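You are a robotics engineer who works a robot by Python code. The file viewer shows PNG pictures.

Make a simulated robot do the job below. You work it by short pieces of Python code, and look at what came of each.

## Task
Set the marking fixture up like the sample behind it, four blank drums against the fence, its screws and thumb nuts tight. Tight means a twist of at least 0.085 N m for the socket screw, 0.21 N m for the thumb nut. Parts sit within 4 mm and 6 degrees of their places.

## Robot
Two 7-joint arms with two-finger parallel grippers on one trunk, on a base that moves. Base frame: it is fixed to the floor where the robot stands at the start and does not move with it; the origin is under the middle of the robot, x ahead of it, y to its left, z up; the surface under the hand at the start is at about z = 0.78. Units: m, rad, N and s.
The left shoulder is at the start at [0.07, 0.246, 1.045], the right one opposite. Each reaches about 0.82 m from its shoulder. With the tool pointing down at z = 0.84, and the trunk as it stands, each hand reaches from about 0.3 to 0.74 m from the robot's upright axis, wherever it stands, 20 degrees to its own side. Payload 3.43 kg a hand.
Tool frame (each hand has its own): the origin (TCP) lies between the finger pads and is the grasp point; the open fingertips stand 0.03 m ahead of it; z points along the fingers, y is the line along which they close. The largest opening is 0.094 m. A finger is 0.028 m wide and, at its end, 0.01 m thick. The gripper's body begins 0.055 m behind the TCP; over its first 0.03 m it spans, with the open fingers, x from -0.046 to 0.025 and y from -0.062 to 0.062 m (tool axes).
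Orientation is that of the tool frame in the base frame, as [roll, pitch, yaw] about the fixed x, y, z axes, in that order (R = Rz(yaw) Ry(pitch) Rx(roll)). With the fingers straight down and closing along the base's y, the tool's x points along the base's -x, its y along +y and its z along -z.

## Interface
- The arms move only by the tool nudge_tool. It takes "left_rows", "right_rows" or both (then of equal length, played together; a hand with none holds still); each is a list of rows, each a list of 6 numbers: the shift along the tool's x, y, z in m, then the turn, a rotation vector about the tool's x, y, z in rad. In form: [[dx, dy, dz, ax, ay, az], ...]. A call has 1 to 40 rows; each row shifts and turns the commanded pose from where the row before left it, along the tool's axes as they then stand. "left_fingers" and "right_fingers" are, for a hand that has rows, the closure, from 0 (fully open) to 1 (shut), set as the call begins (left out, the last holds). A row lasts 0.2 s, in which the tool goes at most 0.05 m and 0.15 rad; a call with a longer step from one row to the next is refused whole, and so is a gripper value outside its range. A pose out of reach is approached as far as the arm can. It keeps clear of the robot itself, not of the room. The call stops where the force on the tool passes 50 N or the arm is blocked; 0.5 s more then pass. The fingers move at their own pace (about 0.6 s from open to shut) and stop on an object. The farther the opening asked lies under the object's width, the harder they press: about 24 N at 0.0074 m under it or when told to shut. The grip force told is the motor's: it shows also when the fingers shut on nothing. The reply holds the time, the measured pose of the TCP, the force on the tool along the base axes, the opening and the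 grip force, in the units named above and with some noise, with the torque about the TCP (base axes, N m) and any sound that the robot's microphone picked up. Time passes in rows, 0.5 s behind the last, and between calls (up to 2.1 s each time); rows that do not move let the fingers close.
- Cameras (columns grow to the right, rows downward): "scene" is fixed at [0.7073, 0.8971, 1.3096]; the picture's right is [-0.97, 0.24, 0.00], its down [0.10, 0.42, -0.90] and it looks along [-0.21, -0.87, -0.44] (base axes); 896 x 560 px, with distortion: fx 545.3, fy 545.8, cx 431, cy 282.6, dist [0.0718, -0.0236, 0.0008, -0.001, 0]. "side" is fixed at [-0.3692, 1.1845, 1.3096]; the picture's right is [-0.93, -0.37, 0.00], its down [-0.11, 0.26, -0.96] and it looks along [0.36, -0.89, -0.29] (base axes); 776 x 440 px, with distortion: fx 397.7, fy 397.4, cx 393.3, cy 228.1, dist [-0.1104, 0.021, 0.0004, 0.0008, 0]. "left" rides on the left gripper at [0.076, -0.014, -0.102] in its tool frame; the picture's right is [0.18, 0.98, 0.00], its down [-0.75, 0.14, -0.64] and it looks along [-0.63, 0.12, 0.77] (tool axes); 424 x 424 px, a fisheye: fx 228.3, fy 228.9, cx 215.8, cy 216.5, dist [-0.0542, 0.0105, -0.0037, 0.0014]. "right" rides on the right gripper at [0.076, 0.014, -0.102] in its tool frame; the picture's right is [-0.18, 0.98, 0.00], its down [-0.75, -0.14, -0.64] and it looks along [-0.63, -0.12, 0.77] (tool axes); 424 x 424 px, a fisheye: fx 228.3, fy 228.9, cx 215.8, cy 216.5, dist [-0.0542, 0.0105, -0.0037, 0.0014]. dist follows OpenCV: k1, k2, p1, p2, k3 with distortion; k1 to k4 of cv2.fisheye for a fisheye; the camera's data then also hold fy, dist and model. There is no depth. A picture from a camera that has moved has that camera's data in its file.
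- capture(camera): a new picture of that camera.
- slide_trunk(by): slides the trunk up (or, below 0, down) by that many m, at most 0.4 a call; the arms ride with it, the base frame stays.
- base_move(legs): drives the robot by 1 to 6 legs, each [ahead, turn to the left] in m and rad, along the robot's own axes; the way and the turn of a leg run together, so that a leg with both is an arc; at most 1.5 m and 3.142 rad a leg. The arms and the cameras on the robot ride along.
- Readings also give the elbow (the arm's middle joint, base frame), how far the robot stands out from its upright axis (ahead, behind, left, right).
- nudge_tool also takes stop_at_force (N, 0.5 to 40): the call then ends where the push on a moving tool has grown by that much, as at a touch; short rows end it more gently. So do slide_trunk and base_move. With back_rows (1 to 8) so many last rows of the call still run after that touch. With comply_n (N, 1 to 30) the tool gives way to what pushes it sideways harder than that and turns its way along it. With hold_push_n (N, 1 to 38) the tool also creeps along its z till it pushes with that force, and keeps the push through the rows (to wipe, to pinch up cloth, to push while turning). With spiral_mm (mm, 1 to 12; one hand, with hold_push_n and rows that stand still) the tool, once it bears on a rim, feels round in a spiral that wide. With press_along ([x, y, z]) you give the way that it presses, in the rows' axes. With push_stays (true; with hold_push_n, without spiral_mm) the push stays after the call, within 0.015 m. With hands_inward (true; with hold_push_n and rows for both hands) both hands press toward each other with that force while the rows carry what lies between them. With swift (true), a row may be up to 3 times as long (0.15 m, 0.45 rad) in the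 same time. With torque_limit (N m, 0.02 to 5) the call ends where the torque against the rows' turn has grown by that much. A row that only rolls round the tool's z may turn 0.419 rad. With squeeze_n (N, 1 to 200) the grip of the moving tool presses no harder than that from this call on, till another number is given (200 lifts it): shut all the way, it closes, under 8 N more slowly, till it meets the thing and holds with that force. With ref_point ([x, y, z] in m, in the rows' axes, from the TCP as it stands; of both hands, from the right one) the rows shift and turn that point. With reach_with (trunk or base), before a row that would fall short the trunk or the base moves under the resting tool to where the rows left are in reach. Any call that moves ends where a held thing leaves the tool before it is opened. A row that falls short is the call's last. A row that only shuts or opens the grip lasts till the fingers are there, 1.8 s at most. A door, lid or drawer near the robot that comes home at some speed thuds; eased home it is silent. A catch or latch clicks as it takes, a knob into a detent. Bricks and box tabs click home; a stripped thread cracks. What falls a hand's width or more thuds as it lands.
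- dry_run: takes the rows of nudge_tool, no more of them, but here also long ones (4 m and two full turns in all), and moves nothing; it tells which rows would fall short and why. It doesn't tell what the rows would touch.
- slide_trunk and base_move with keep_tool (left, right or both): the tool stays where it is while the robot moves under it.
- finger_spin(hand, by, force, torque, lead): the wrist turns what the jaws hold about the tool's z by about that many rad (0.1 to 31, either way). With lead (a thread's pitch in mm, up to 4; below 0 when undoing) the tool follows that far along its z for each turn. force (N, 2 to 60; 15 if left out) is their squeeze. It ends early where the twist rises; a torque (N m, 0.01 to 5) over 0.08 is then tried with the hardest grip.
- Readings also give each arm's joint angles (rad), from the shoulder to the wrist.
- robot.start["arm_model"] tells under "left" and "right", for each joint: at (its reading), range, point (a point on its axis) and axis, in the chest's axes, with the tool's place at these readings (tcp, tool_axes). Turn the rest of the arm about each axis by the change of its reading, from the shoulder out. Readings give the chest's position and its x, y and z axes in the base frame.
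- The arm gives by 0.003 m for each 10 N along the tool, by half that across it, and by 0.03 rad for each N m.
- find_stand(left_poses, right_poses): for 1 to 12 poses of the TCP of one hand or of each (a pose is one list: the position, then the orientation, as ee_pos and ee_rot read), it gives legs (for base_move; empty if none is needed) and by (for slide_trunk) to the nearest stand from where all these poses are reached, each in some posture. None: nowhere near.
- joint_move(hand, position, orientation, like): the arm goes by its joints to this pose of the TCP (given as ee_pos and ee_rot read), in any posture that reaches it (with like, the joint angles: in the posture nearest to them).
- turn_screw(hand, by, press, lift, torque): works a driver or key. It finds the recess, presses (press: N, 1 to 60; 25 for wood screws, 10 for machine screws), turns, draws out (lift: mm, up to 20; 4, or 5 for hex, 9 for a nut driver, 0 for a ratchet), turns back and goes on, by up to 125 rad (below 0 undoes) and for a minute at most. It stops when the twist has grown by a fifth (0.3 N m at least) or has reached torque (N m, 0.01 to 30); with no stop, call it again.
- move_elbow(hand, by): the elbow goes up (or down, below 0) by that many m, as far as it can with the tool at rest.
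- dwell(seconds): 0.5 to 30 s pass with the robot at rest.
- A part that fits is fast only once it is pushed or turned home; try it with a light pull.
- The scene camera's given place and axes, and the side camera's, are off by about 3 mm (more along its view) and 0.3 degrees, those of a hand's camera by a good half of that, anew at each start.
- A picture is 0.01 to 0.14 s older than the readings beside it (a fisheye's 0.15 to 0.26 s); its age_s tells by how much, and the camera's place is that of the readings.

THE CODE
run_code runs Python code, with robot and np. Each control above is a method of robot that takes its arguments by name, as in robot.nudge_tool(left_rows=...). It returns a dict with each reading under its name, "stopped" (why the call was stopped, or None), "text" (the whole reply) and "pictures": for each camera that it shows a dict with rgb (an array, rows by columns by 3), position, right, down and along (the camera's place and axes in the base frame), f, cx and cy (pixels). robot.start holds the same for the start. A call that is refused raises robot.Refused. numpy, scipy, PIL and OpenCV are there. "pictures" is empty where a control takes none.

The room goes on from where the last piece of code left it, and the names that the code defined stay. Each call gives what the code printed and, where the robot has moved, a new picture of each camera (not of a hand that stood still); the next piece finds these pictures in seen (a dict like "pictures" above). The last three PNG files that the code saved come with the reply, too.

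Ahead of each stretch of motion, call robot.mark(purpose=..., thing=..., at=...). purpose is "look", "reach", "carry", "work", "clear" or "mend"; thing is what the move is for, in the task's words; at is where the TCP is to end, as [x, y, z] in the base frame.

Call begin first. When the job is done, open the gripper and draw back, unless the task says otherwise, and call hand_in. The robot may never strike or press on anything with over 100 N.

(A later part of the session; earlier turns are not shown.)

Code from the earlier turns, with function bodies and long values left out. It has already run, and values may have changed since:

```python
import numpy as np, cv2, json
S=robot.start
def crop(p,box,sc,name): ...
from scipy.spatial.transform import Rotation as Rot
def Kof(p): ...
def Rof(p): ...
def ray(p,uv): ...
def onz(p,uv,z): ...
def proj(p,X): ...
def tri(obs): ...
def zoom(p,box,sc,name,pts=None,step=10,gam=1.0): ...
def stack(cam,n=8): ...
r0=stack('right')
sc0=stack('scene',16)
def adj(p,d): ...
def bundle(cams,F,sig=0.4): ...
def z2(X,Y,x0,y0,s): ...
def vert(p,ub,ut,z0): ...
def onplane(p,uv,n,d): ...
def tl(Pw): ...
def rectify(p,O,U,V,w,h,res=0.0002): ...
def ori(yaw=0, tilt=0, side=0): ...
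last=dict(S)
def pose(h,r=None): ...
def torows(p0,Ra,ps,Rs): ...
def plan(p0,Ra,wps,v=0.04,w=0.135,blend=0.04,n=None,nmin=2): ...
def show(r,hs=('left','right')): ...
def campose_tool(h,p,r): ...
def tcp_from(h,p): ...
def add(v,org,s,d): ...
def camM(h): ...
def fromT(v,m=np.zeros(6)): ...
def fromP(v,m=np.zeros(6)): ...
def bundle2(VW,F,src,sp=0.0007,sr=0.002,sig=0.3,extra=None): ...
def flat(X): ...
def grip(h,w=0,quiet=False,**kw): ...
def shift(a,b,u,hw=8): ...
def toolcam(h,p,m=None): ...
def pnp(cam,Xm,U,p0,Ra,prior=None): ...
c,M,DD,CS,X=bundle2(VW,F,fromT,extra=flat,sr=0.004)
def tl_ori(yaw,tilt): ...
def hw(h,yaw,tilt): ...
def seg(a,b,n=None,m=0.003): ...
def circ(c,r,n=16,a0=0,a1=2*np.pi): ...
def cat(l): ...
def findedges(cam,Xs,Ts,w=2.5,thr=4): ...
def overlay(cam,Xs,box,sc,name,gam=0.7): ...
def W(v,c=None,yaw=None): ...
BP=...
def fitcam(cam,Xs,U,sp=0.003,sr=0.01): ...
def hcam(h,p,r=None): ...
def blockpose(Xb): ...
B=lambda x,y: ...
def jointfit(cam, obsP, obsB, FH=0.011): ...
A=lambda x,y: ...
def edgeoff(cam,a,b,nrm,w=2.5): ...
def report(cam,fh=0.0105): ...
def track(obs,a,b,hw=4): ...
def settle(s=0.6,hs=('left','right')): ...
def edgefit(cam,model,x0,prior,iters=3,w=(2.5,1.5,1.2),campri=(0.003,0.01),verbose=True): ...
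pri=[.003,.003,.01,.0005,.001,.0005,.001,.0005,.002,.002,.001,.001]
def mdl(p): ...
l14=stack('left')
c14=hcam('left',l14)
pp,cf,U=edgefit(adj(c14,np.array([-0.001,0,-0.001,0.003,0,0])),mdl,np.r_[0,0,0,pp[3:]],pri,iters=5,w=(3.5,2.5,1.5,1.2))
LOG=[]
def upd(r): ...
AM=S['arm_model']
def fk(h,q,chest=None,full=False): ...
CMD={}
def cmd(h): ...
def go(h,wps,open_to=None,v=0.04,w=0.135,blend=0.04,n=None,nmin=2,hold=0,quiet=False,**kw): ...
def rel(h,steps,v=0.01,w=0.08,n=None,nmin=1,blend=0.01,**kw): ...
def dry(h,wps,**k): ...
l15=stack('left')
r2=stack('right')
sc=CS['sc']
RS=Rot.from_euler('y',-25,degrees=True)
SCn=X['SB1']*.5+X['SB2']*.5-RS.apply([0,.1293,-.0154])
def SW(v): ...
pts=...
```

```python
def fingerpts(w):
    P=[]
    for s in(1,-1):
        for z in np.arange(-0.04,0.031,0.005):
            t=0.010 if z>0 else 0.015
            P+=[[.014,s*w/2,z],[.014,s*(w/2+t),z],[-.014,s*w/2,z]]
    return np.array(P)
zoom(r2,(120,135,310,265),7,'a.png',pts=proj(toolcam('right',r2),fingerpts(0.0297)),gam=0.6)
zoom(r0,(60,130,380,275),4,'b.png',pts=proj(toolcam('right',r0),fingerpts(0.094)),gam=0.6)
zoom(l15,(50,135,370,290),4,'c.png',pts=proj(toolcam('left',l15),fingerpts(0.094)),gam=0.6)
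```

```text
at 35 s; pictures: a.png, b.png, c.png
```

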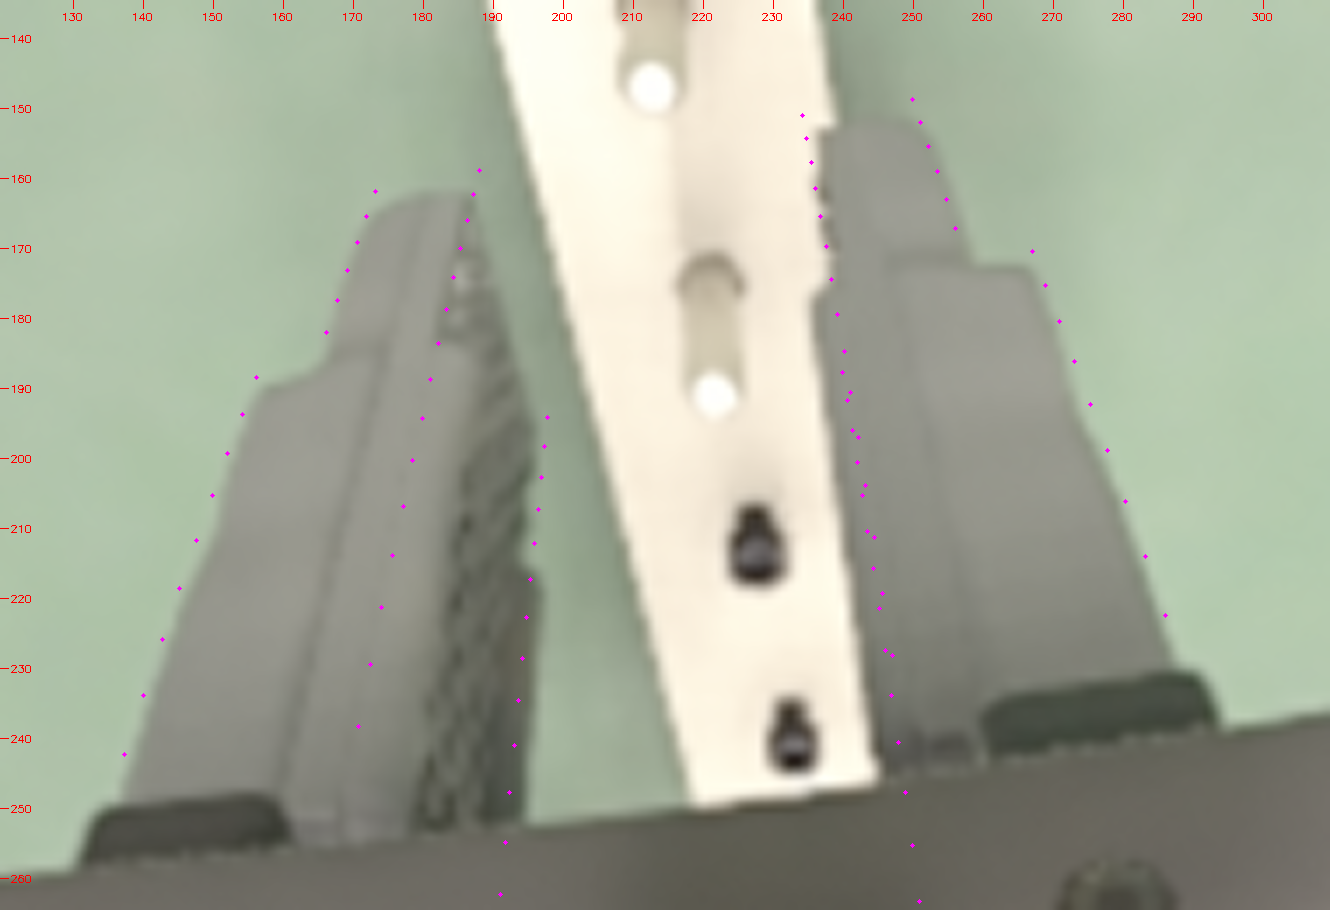

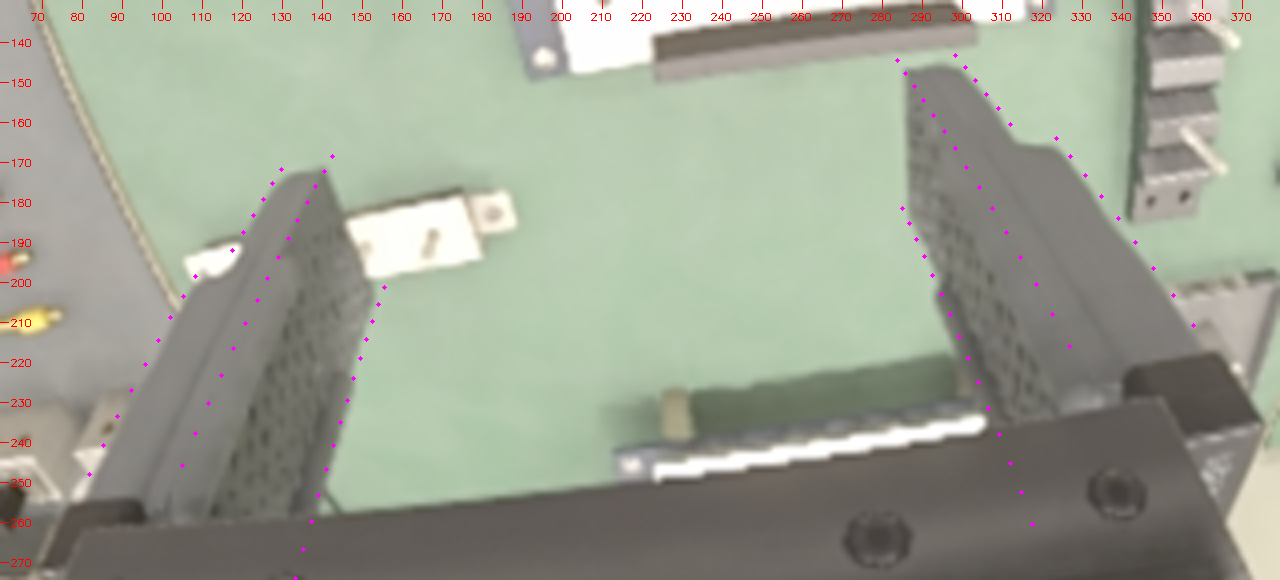

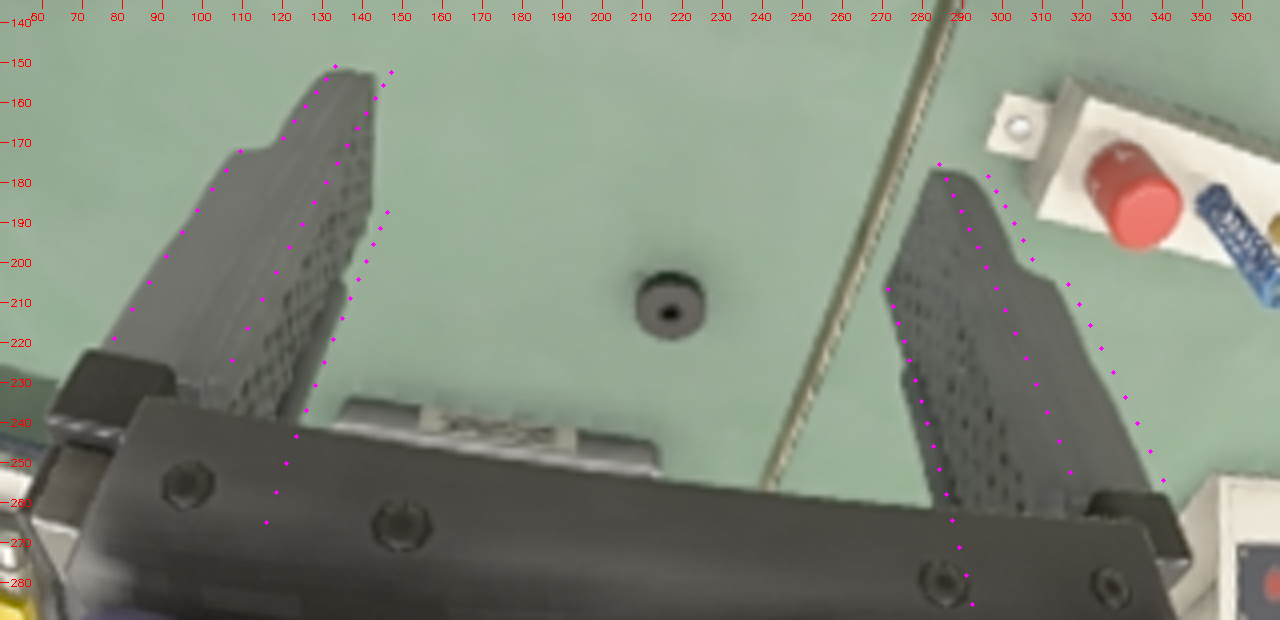

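```python
M['left'][1]+=0.0016
CMD['right']=(np.array([0.5336,-0.1241,0.8872]),ori(-90))
def ccam(h,p,T=None): return fromT(dict(p=p,cam=h,T=T or cmd(h)),M[h])
cr=ccam('right',r2)
B2_=lambda x,y:z2(x,y,180,115,9)
print(onz(cr,B2_(299,291),0.8213),onz(cr,B2_(300,188),0.7935),onz(cr,B2_(378,687),0.8213),onz(cr,B2_(374,548),0.7935),onz(cr,B2_(435,893),0.805),onz(cr,B2_(481,1137),0.805))
P1=onz(cr,B2_(299,291),0.8213)
tgt=[P1[0],P1[1]+0.001,0.8213-0.011+0.03]
robot.mark(purpose='reach',thing='first dowel pin',at=tgt)
r=go('right',[(tgt,ori(-90))],v=0.018,open_to=0.02,hold=2)
r3=stack('right');cr=ccam('right',r3)
zoom(r3,(160,120,270,220),9,'a.png',pts=proj(cr,[[P1[0],P1[1],z] for z in(0.7935,0.8103,0.8213)]),gam=0.7)
```

```text
[ 0.5326 -0.1196  0.8213] [ 0.5324 -0.1197  0.7935] [ 0.5323 -0.1622  0.8213] [ 0.5324 -0.1625  0.7935] [ 0.5325 -0.2024  0.805 ] [ 0.5323 -0.2438  0.805 ]
right p [ 0.5329 -0.1189  0.8405] z [-0.003  0.002 -1.   ] x [-0.002  1.     0.002] F [0.1, -0.6, 0.1] T [0.0, -0.01, 0.0] w 0.0198 g 0.0 q [1.927, 0.506, 1.068, 1.587, 1.463, 1.494, -1.058]
t 36.1 stopped None ["right joints allow a turn about the tool's z of: [4.014, -1.92]"]
at 36 s; pictures: scene, right, side, a.png
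```

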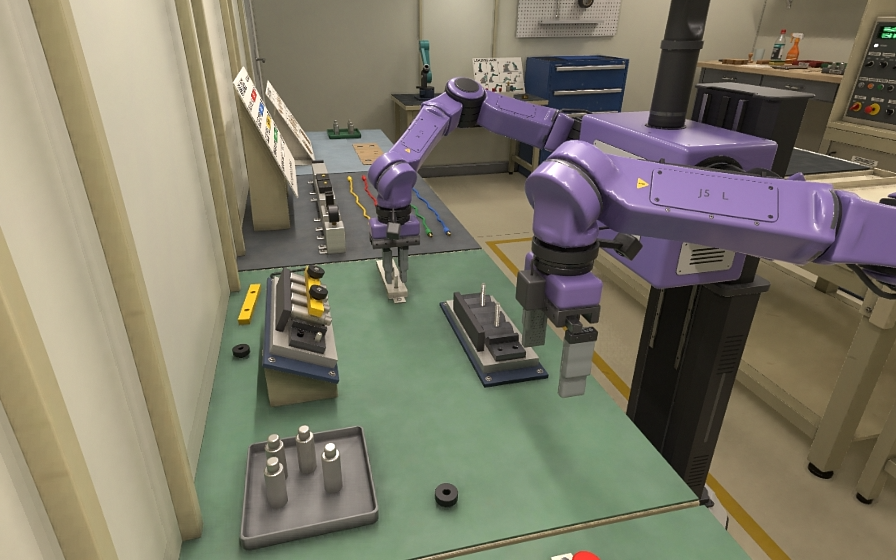

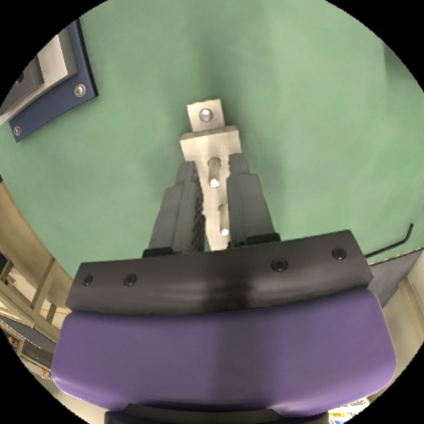

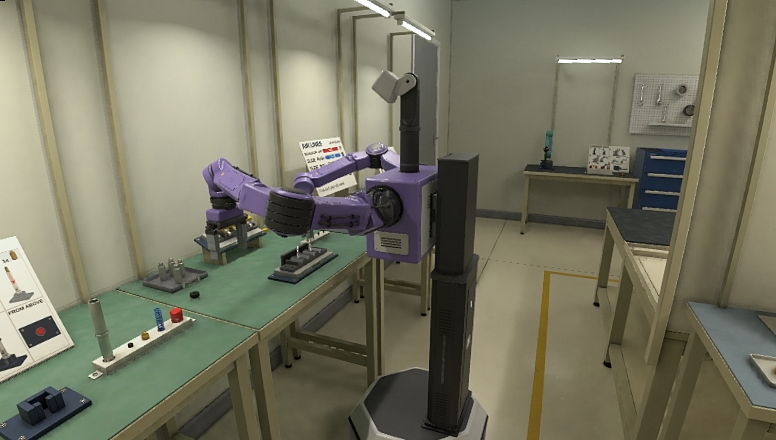

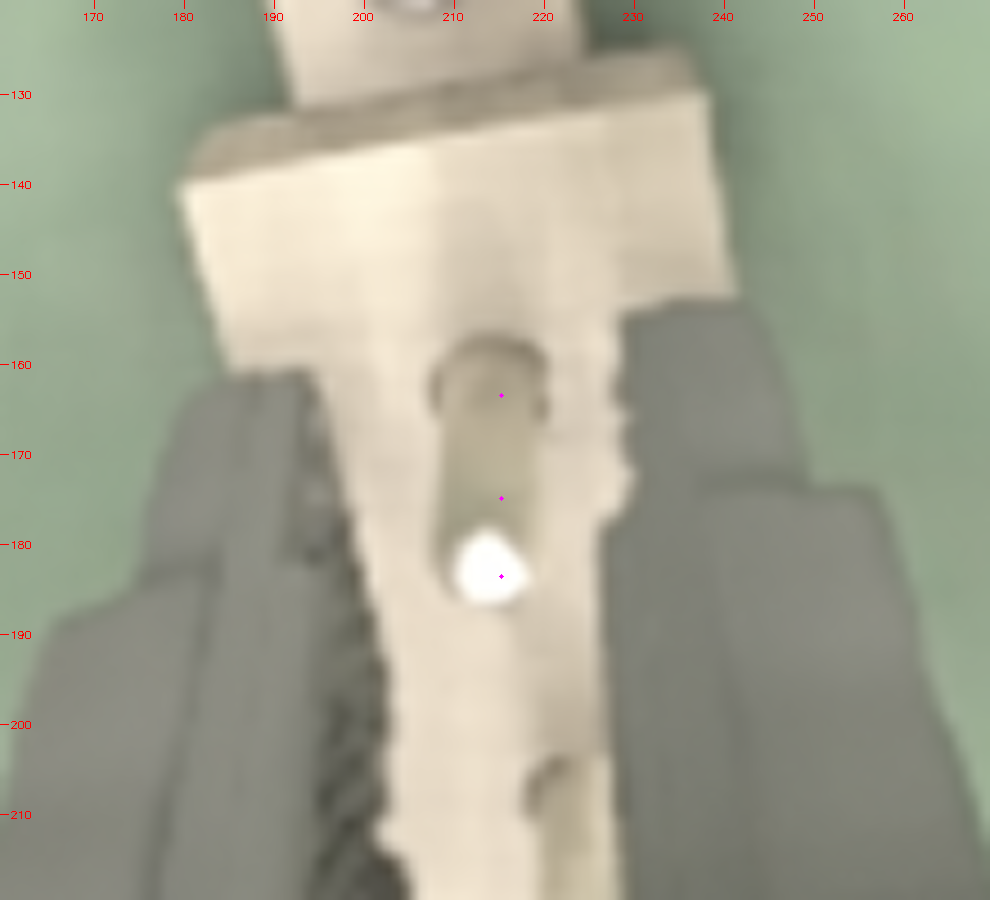

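```python
r=rel('right',[([-0.0007,0,0],0)],n=1,hold=3,open_to=0)
r4=stack('right')
pick1=cmd('right')
H1=W([-.013,.093,.0113]);print(H1)
robot.mark(purpose='carry',thing='first dowel pin',at=[H1[0],H1[1]+0.001,0.845])
p=cmd('right')[0]
# pin end is about 0.057 under the TCP; studs reach to z 0.87, fence to 0.84
r=go('right',[(p+[0,0,0.02],None)],v=0.012,nmin=2,quiet=True)
r=go('right',[(p+[0,0.01,0.10],None),([H1[0]+0.01,H1[1]+0.001,0.945],None),([H1[0],H1[1]+0.001,0.885],None)],hold=3)
r5=stack('right');cr=ccam('right',r5)
zoom(r4,(170,120,260,210),9,'a.png',gam=0.7)
zoom(r5,(150,90,290,220),8,'b.png',pts=proj(cr,[H1,W([.013,.093,.0113])]),gam=0.7)
```

```text
right p [ 0.5329 -0.1186  0.8408] z [-0.003  0.002 -1.   ] x [-0.002  1.     0.002] F [0.7, 0.6, -0.5] T [-0.02, -0.02, 0.0] w 0.0068 g 23.5 q [1.927, 0.508, 1.068, 1.59, 1.461, 1.492, -1.054]
t 37.7 stopped None ["right joints allow a turn about the tool's z of: [4.014, -1.92]"]
[0.3902 0.1846 0.8143]
right p [0.3885 0.1862 0.8848] z [-0.003  0.002 -1.   ] x [-0.002  1.     0.002] F [0.7, 0.3, 0.0] T [0.01, 0.02, 0.04] w 0.0068 g 23.7 q [1.941, -0.279, 1.314, 1.274, 1.55, 1.613, -0.599]
t 42.2 stopped None ["right joints allow a turn about the tool's z of: [3.491, -2.269]"]
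at 42 s; pictures: scene, right, side, a.png, b.png
```

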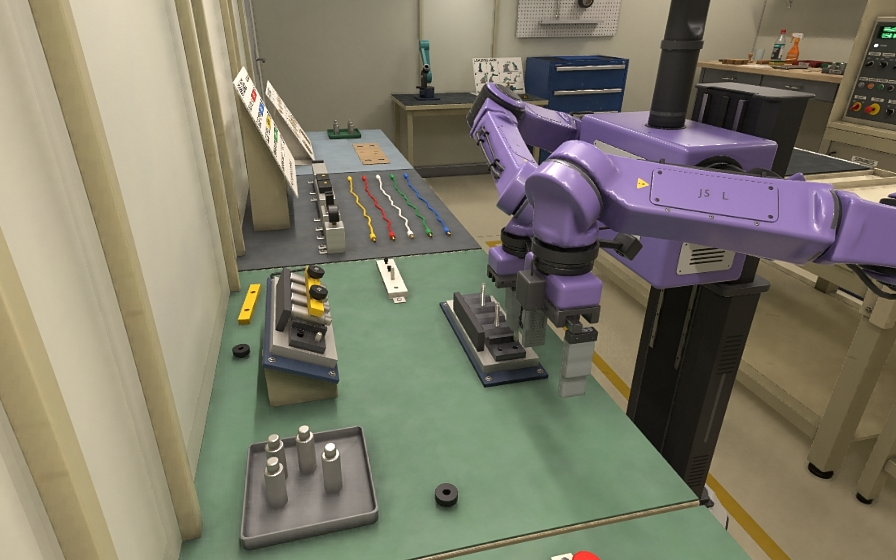

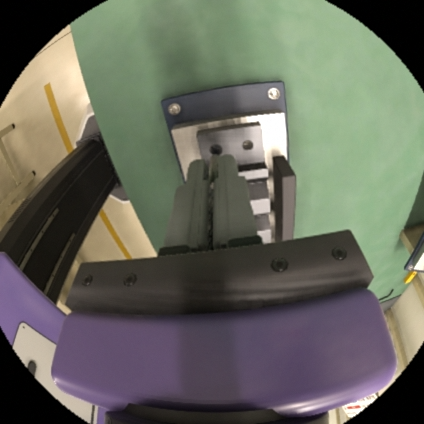

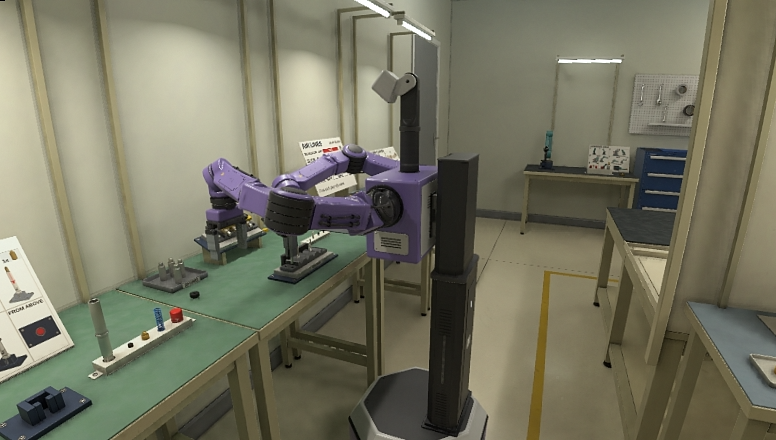

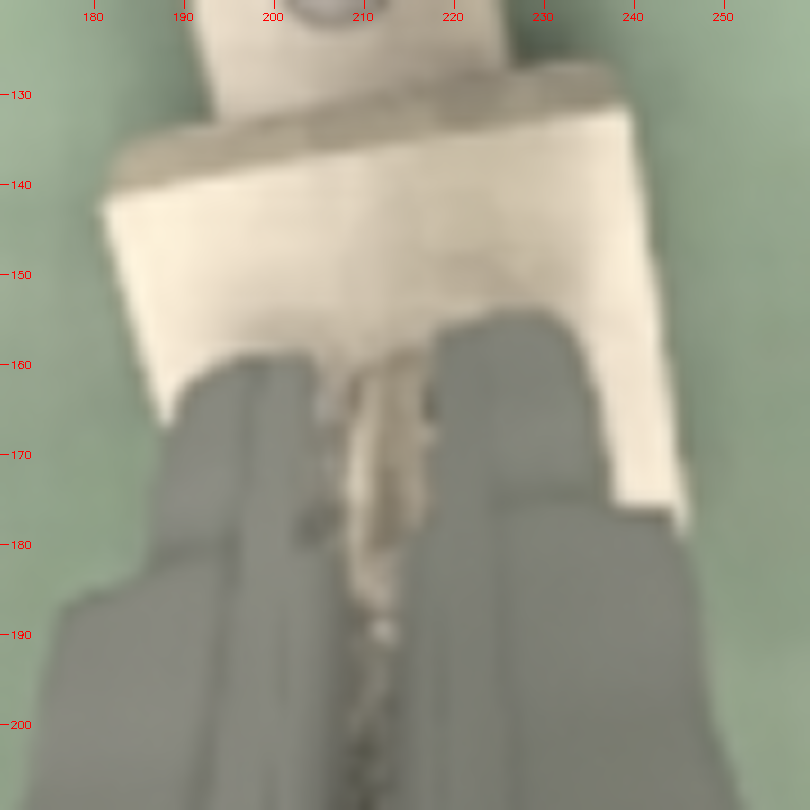

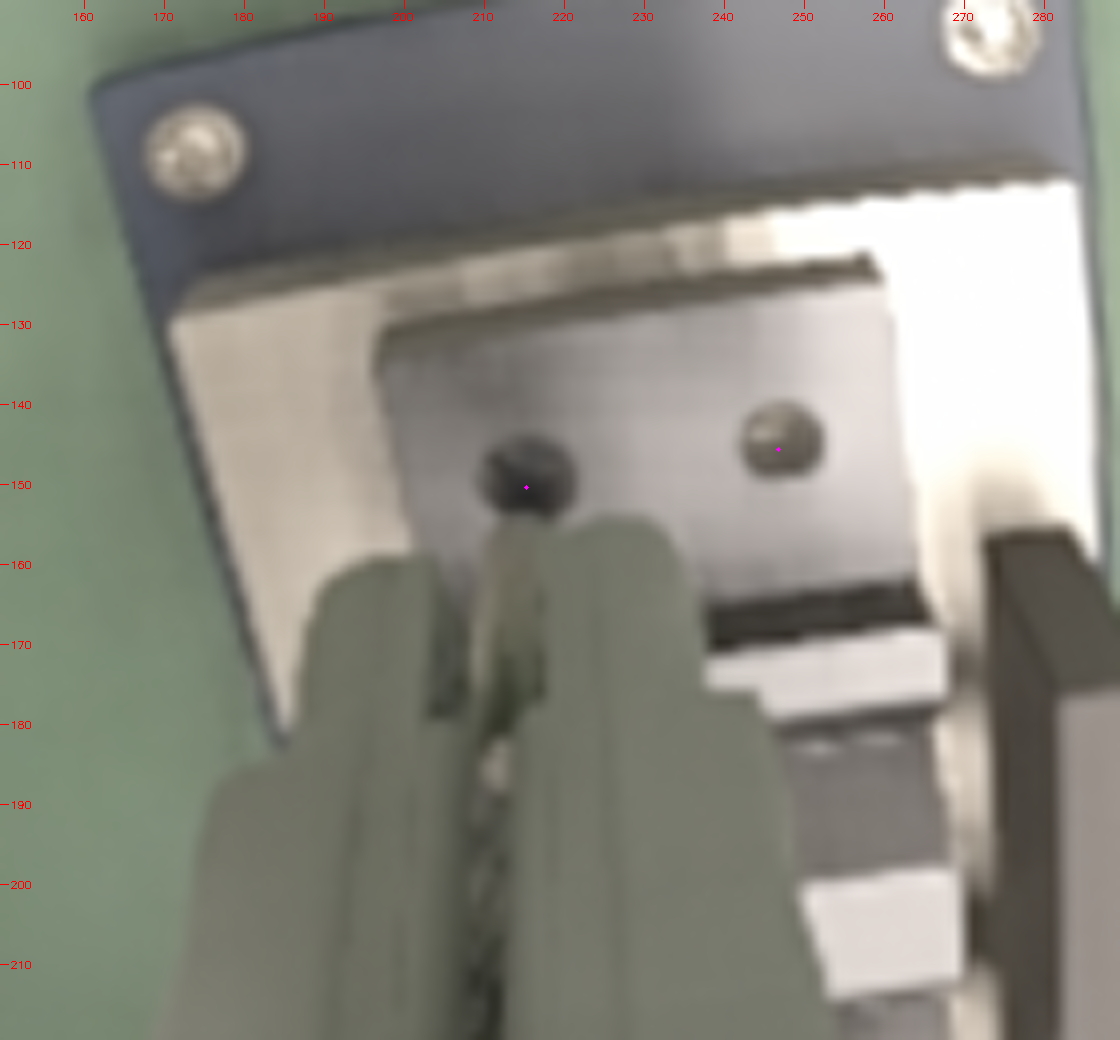

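```python
tc=toolcam('right',r5)
s34=shift(r3,r4,(190,138),7)[0];print(s34)
pin_t=onz(tc,np.array(z2(489,388,160,120,9))+s34,0.8403-0.7935);print('pin in tool',pin_t,onz(tc,z2(489,567,160,120,9)+s34,0.019))
A=lambda x,y:z2(x,y,150,90,8)
obs=dict(B1=A(196,152),B2=A(991,33),C1=A(171,320),C2=A(1076,183))
cf,d,e=fitcam(cr,W([BP[k] for k in obs]),np.array(list(obs.values())),sp=0.002,sr=0.004);print(d,e)
print('holes on plate frame',onz(cf,A(529,478),0.8143)-H1,onz(cf,A(783,440),0.8143)-W([.013,.093,.0113]))
ht=onz(tc,A(529,478),0.0707);h2=onz(tc,A(783,440),0.0707);print('hole in tool',ht,h2,np.linalg.norm(ht-h2))
print('pin tip seen',[onz(tc,A(512,520),z) for z in(0.054,0.056,0.058)])
```

```text
[1.    1.625]
pin in tool [-0.0016 -0.0004  0.0468] [-0.0013 -0.0003  0.019 ]
[-0.001  -0.0019 -0.      0.0022  0.0007  0.0013] [ 0.3 -0.8 -0.4 -1.   0.1  0.8 -0.   1. ]
holes on plate frame [-0.0005 -0.0005  0.    ] [-0.0004 -0.0004  0.    ]
hole in tool [0.     0.0005 0.0707] [-0.      0.0266  0.0707] 0.02613642058250301
pin tip seen [array([ 0.0031, -0.0005,  0.054 ]), array([ 0.0022, -0.0007,  0.056 ]), array([ 0.0013, -0.0009,  0.058 ])]
at 42 s; pictures: none, as the robot has not moved
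```

```python
r=rel('right',[([0.0009,0.0016,-0.010],0)],n=2,quiet=True)
p=cmd('right')[0]
r=go('right',[([p[0],p[1],0.8445],None)],v=0.003,stop_at_force=7,hold=2)
print(fk('right',r['right_joint angles'])[0])
r6=stack('right');zoom(r6,(150,110,290,230),8,'b.png',gam=0.7)
```

```text
right p [0.3904 0.1864 0.8467] z [-0.003  0.002 -1.   ] x [-0.002  1.     0.002] F [0.2, -0.2, -0.4] T [-0.01, 0.02, 0.03] w 0.0068 g 24.2 q [1.866, -0.297, 1.269, 1.267, 1.52, 1.548, -0.562]
t 46.1 stopped None ["right joints allow a turn about the tool's z of: [3.491, -2.443]"]
[0.3916 0.1874 0.8486]
at 46 s; pictures: scene, right, side, b.png
```

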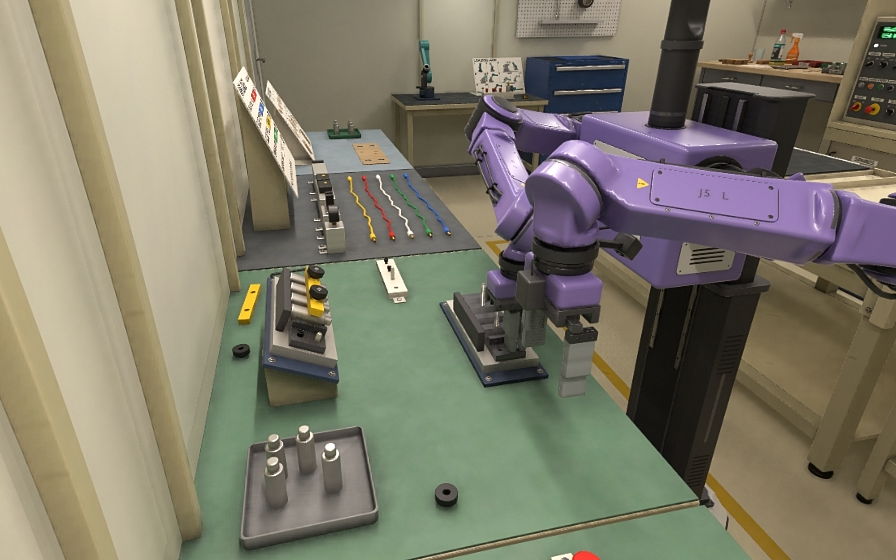

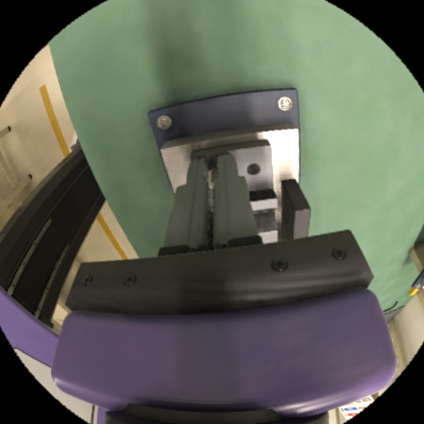

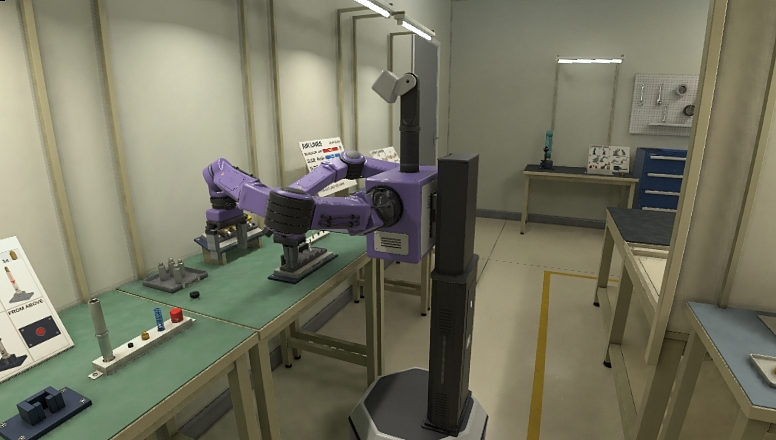

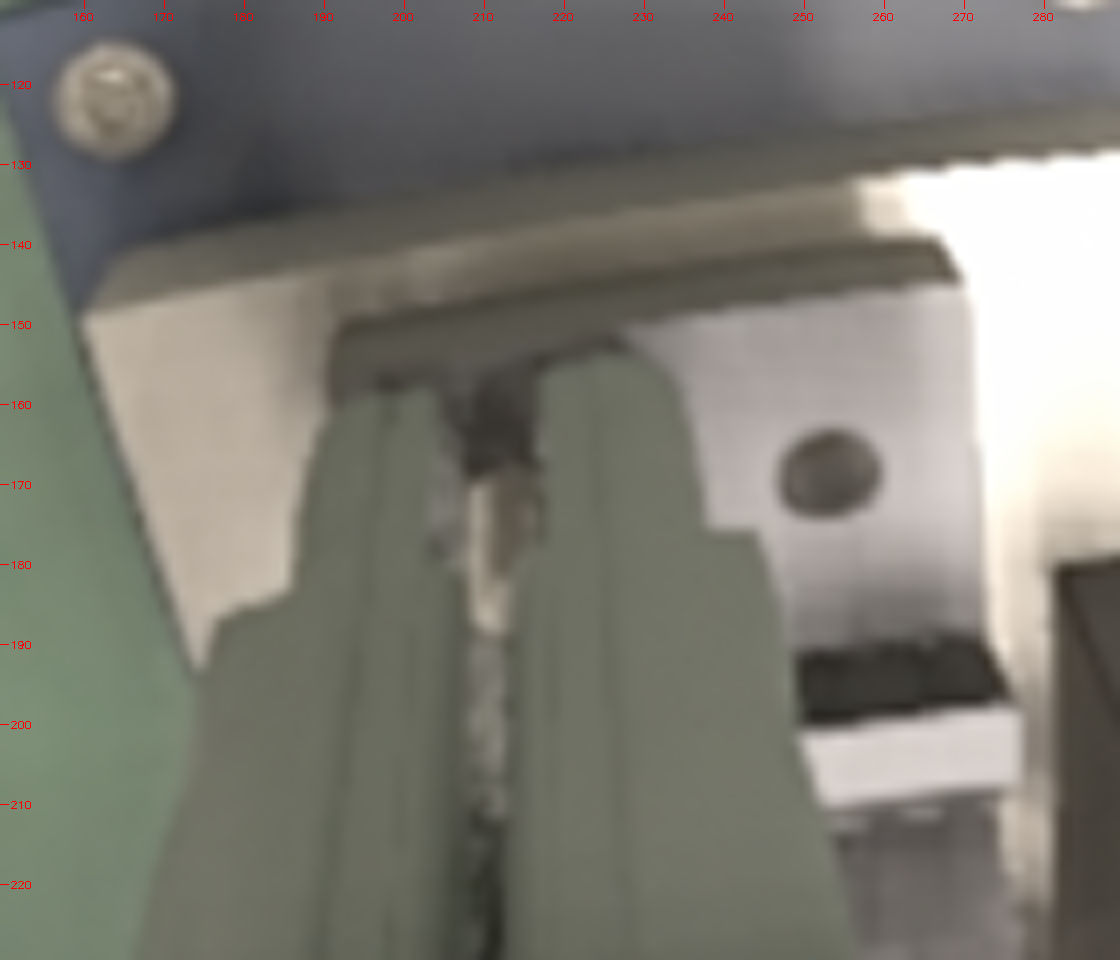

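```python
robot.mark(purpose='work',thing='first dowel pin',at=[0.391,0.187,0.843])
r=rel('right',[([0,0,-0.006],0)],v=0.0015,stop_at_force=6,hold=2)
print(fk('right',r['right_joint angles'])[0])
r7=stack('right');zoom(r7,(150,110,290,230),8,'b.png',gam=0.7)
print(shift(r6,r7,(253,168),8),shift(r6,r7,(211,185),4))
```

```text
right p [0.3895 0.1869 0.8465] z [-0.003 -0.    -1.   ] x [-0.002  1.     0.   ] F [0.6, -1.0, 1.4] T [-0.04, 0.02, 0.04] w 0.0068 g 24.0 q [1.864, -0.298, 1.267, 1.267, 1.518, 1.548, -0.56]
t 47.8 stopped stopped in row 6 (right hand): the force on the tool changed by as much as was asked; the commanded pose now lies on the row's line, as far along as the tool got ["right joints allow a turn about the tool's z of: [3.491, -2.443]", "stopped in row 6 (right hand): the force on the tool changed by as much as was asked; the commanded pose now lies on the row's line, as far along as the tool got"]
[0.3915 0.187  0.8471]
(array([0.5, 1. ]), 0.96) (array([ 0.   , -0.125]), 0.995)
at 48 s; pictures: scene, side, b.png
```

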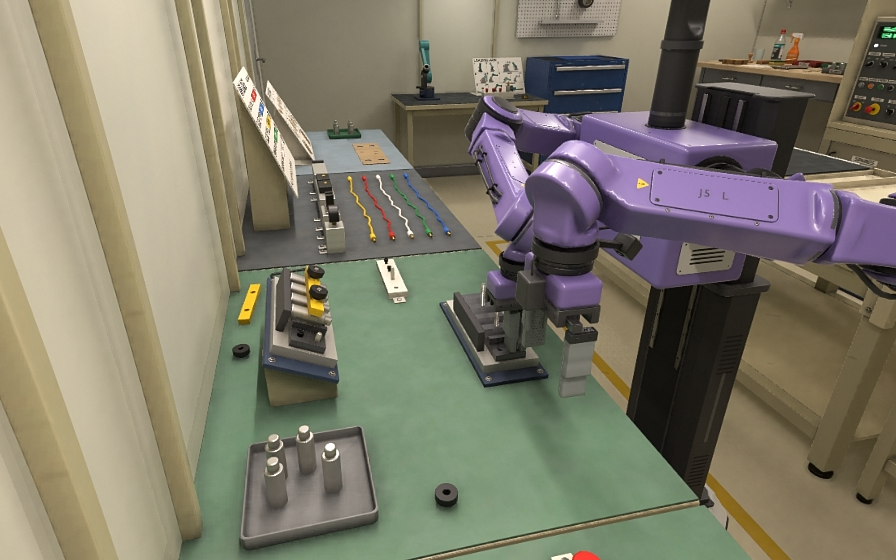

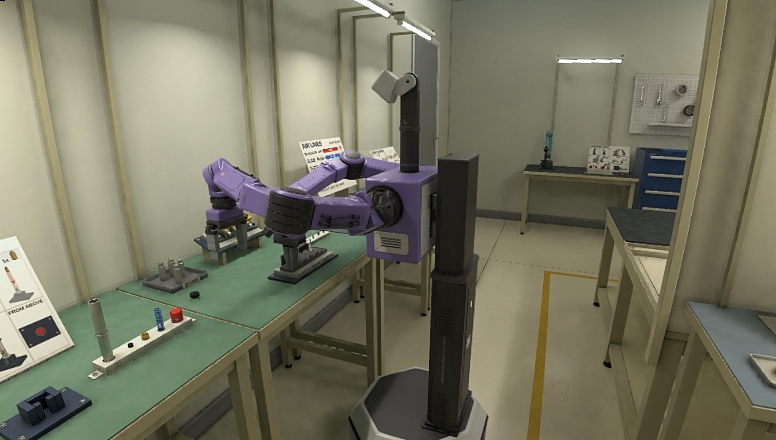

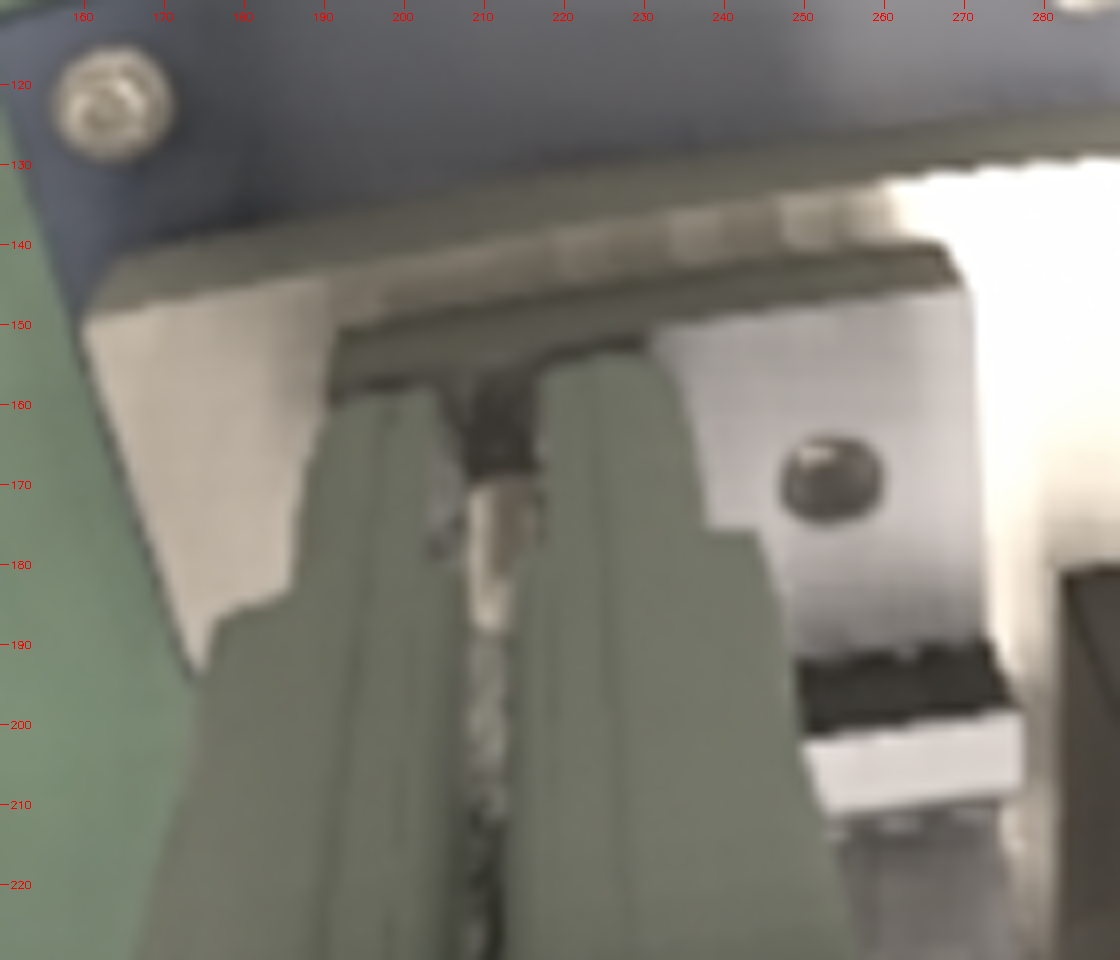

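```python
CMD['right']=(np.array([0.3911,0.1872,0.843]),ori(-90))
robot.mark(purpose='clear',thing='first dowel pin',at=[0.391,0.187,0.92])
r=grip('right',0.02,quiet=True)
tgt=[0.5318,-0.1638,0.8403]
robot.mark(purpose='reach',thing='second dowel pin',at=tgt)
r=go('right',[([0.3911,0.1872,0.925],None),([0.5318,-0.1638,0.915],None),(tgt,None)],hold=3,blend=0.035)
r8=stack('right');cr=ccam('right',r8)
zoom(r8,(160,120,270,220),9,'a.png',pts=proj(cr,[[tgt[0],tgt[1],z] for z in(0.7935,0.8213)]),gam=0.7)
sc7=stack('scene');zoom(sc7,(475,325,545,375),14,'b.png',pts=proj(sc,[W([-.013,.093,z]) for z in(.0113,.0163,.0213,.0263)]),gam=0.7,step=5)
```

```text
right p [ 0.5322 -0.1649  0.8413] z [-0.003 -0.    -1.   ] x [-0.002  1.     0.   ] F [-0.2, -0.1, -0.2] T [0.01, 0.01, -0.02] w 0.0196 g 0.1 q [1.943, 0.63, 1.052, 1.639, 1.422, 1.511, -1.126]
t 52.3 stopped None ["right joints allow a turn about the tool's z of: [4.189, -1.745]"]
at 52 s; pictures: scene, right, side, a.png, b.png
```

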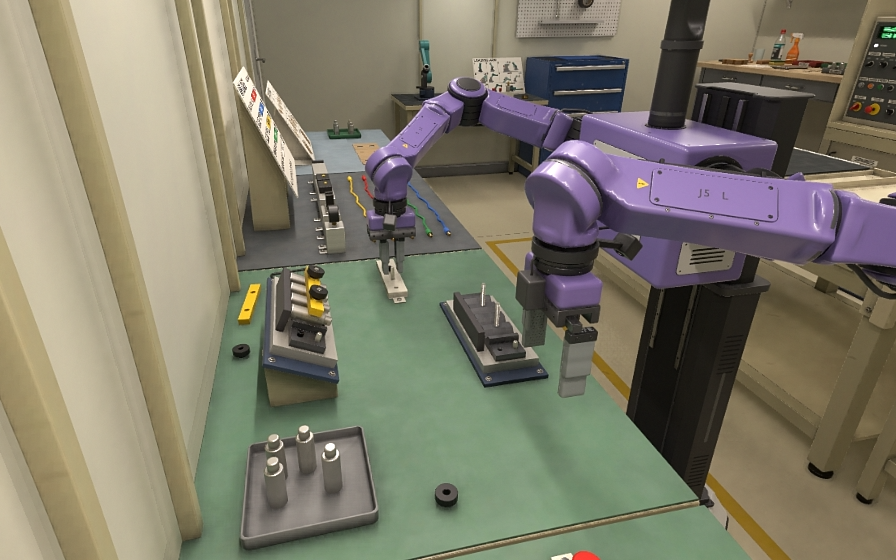

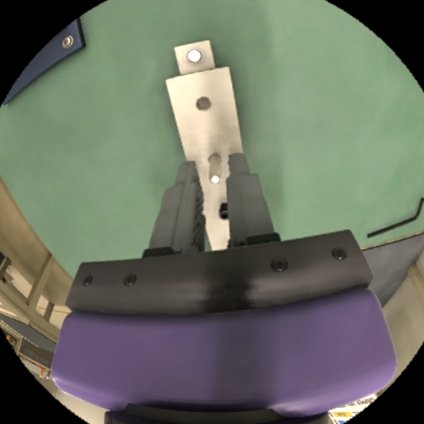

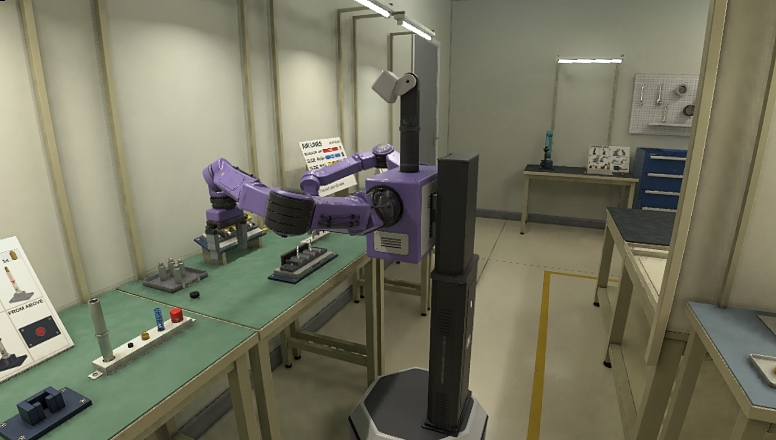

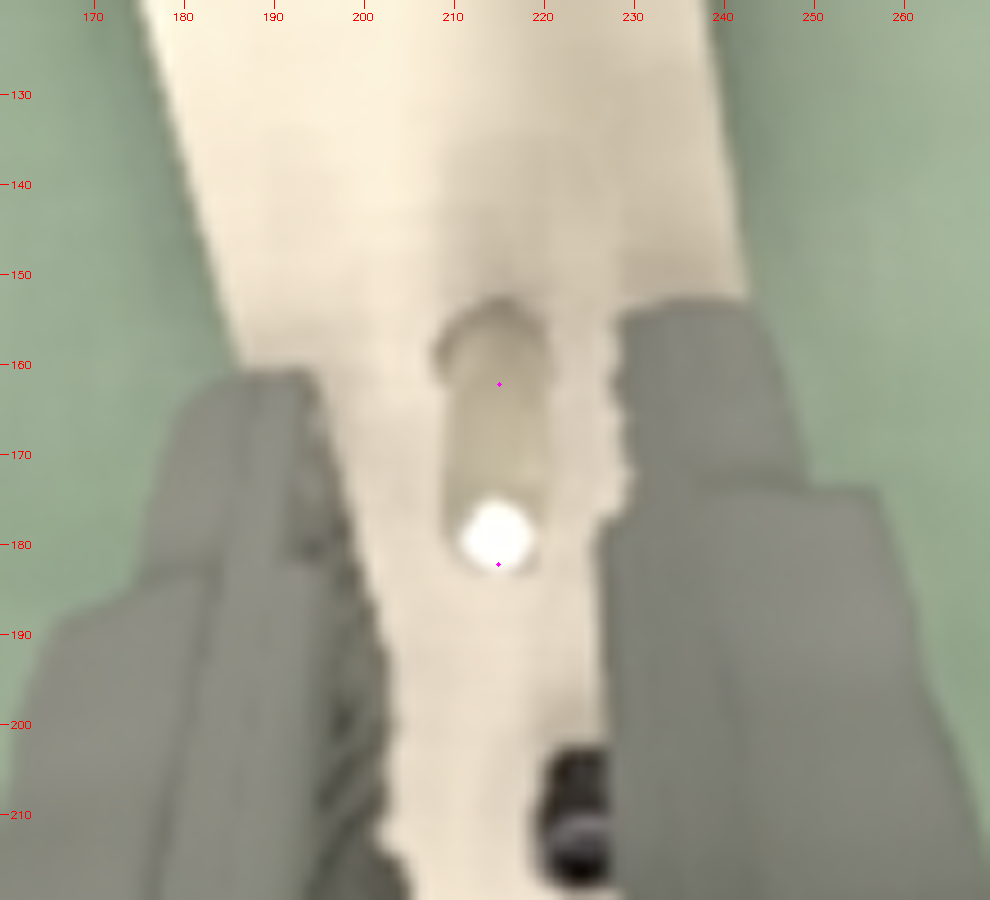

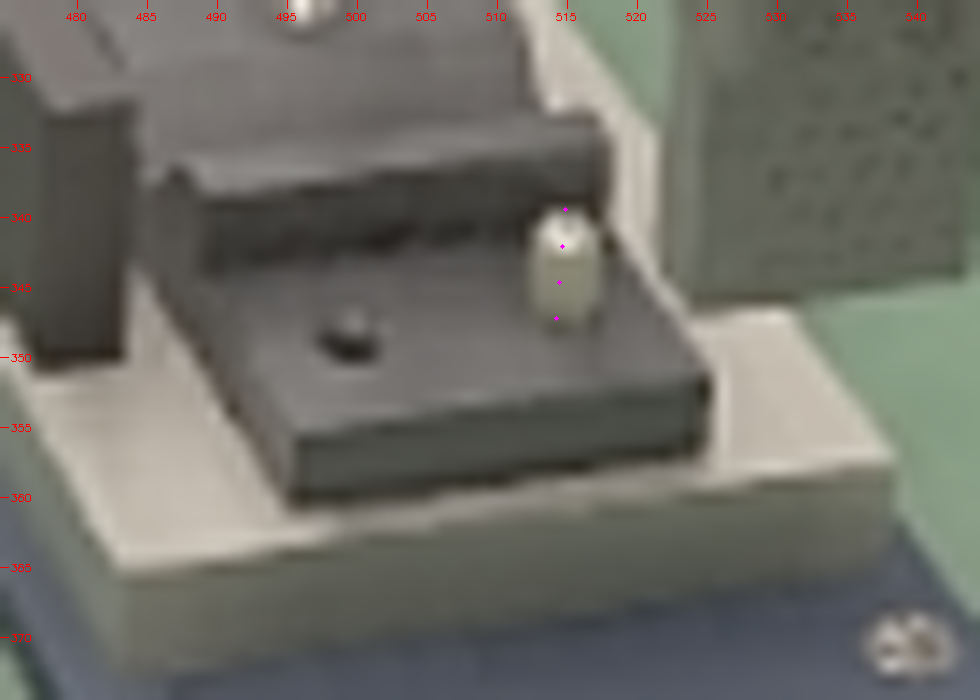

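```python
r=rel('right',[([0,0,0],0)],n=1,hold=2,open_to=0)
r9=stack('right')
s=shift(r8,r9,(203,103),8)[0];print(s)
pin_t=onz(tc,np.array(z2(496,537,160,120,9))+s,0.019);pin_b=onz(tc,np.array(z2(496,356,160,120,9))+s,0.0468);print(pin_t,pin_b)
H4=W([.013,-.093,.0113])
hov=[H4[0]+0.0005,H4[1]-0.0005,0.885]
robot.mark(purpose='carry',thing='second dowel pin',at=[hov[0],hov[1],0.845])
p=cmd('right')[0]
r=go('right',[(p+[0,0,0.035],None),(p+[-0.01,0.015,0.065],None),([hov[0],hov[1],0.91],None),(hov,None)],hold=3,v=0.03,blend=0.015)
r10=stack('right');cr=ccam('right',r10)
zoom(r10,(150,90,290,220),8,'b.png',pts=proj(cr,[H4,W([-.013,-.093,.0113])]),gam=0.7)
```

```text
right p [ 0.5324 -0.1648  0.8412] z [-0.003 -0.    -1.   ] x [-0.002  1.     0.   ] F [-0.1, 0.0, 0.7] T [0.0, -0.01, 0.03] w 0.0068 g 24.5 q [1.943, 0.628, 1.052, 1.639, 1.422, 1.511, -1.126]
t 53.3 stopped None ["right joints allow a turn about the tool's z of: [4.189, -1.745]"]
[-0.5    0.125]
[ 0.0022 -0.0001  0.019 ] [ 0.0026 -0.0001  0.0468]
right p [ 0.4147 -0.003   0.8841] z [-0.003 -0.    -1.   ] x [-0.002  1.     0.   ] F [-1.1, 0.4, -0.4] T [-0.03, 0.01, -0.05] w 0.0068 g 23.9 q [2.0, 0.344, 1.237, 1.85, 1.47, 1.548, -0.639]
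t 56.2 stopped None ["right joints allow a turn about the tool's z of: [3.665, -2.269]"]
at 56 s; pictures: scene, right, side, b.png
```

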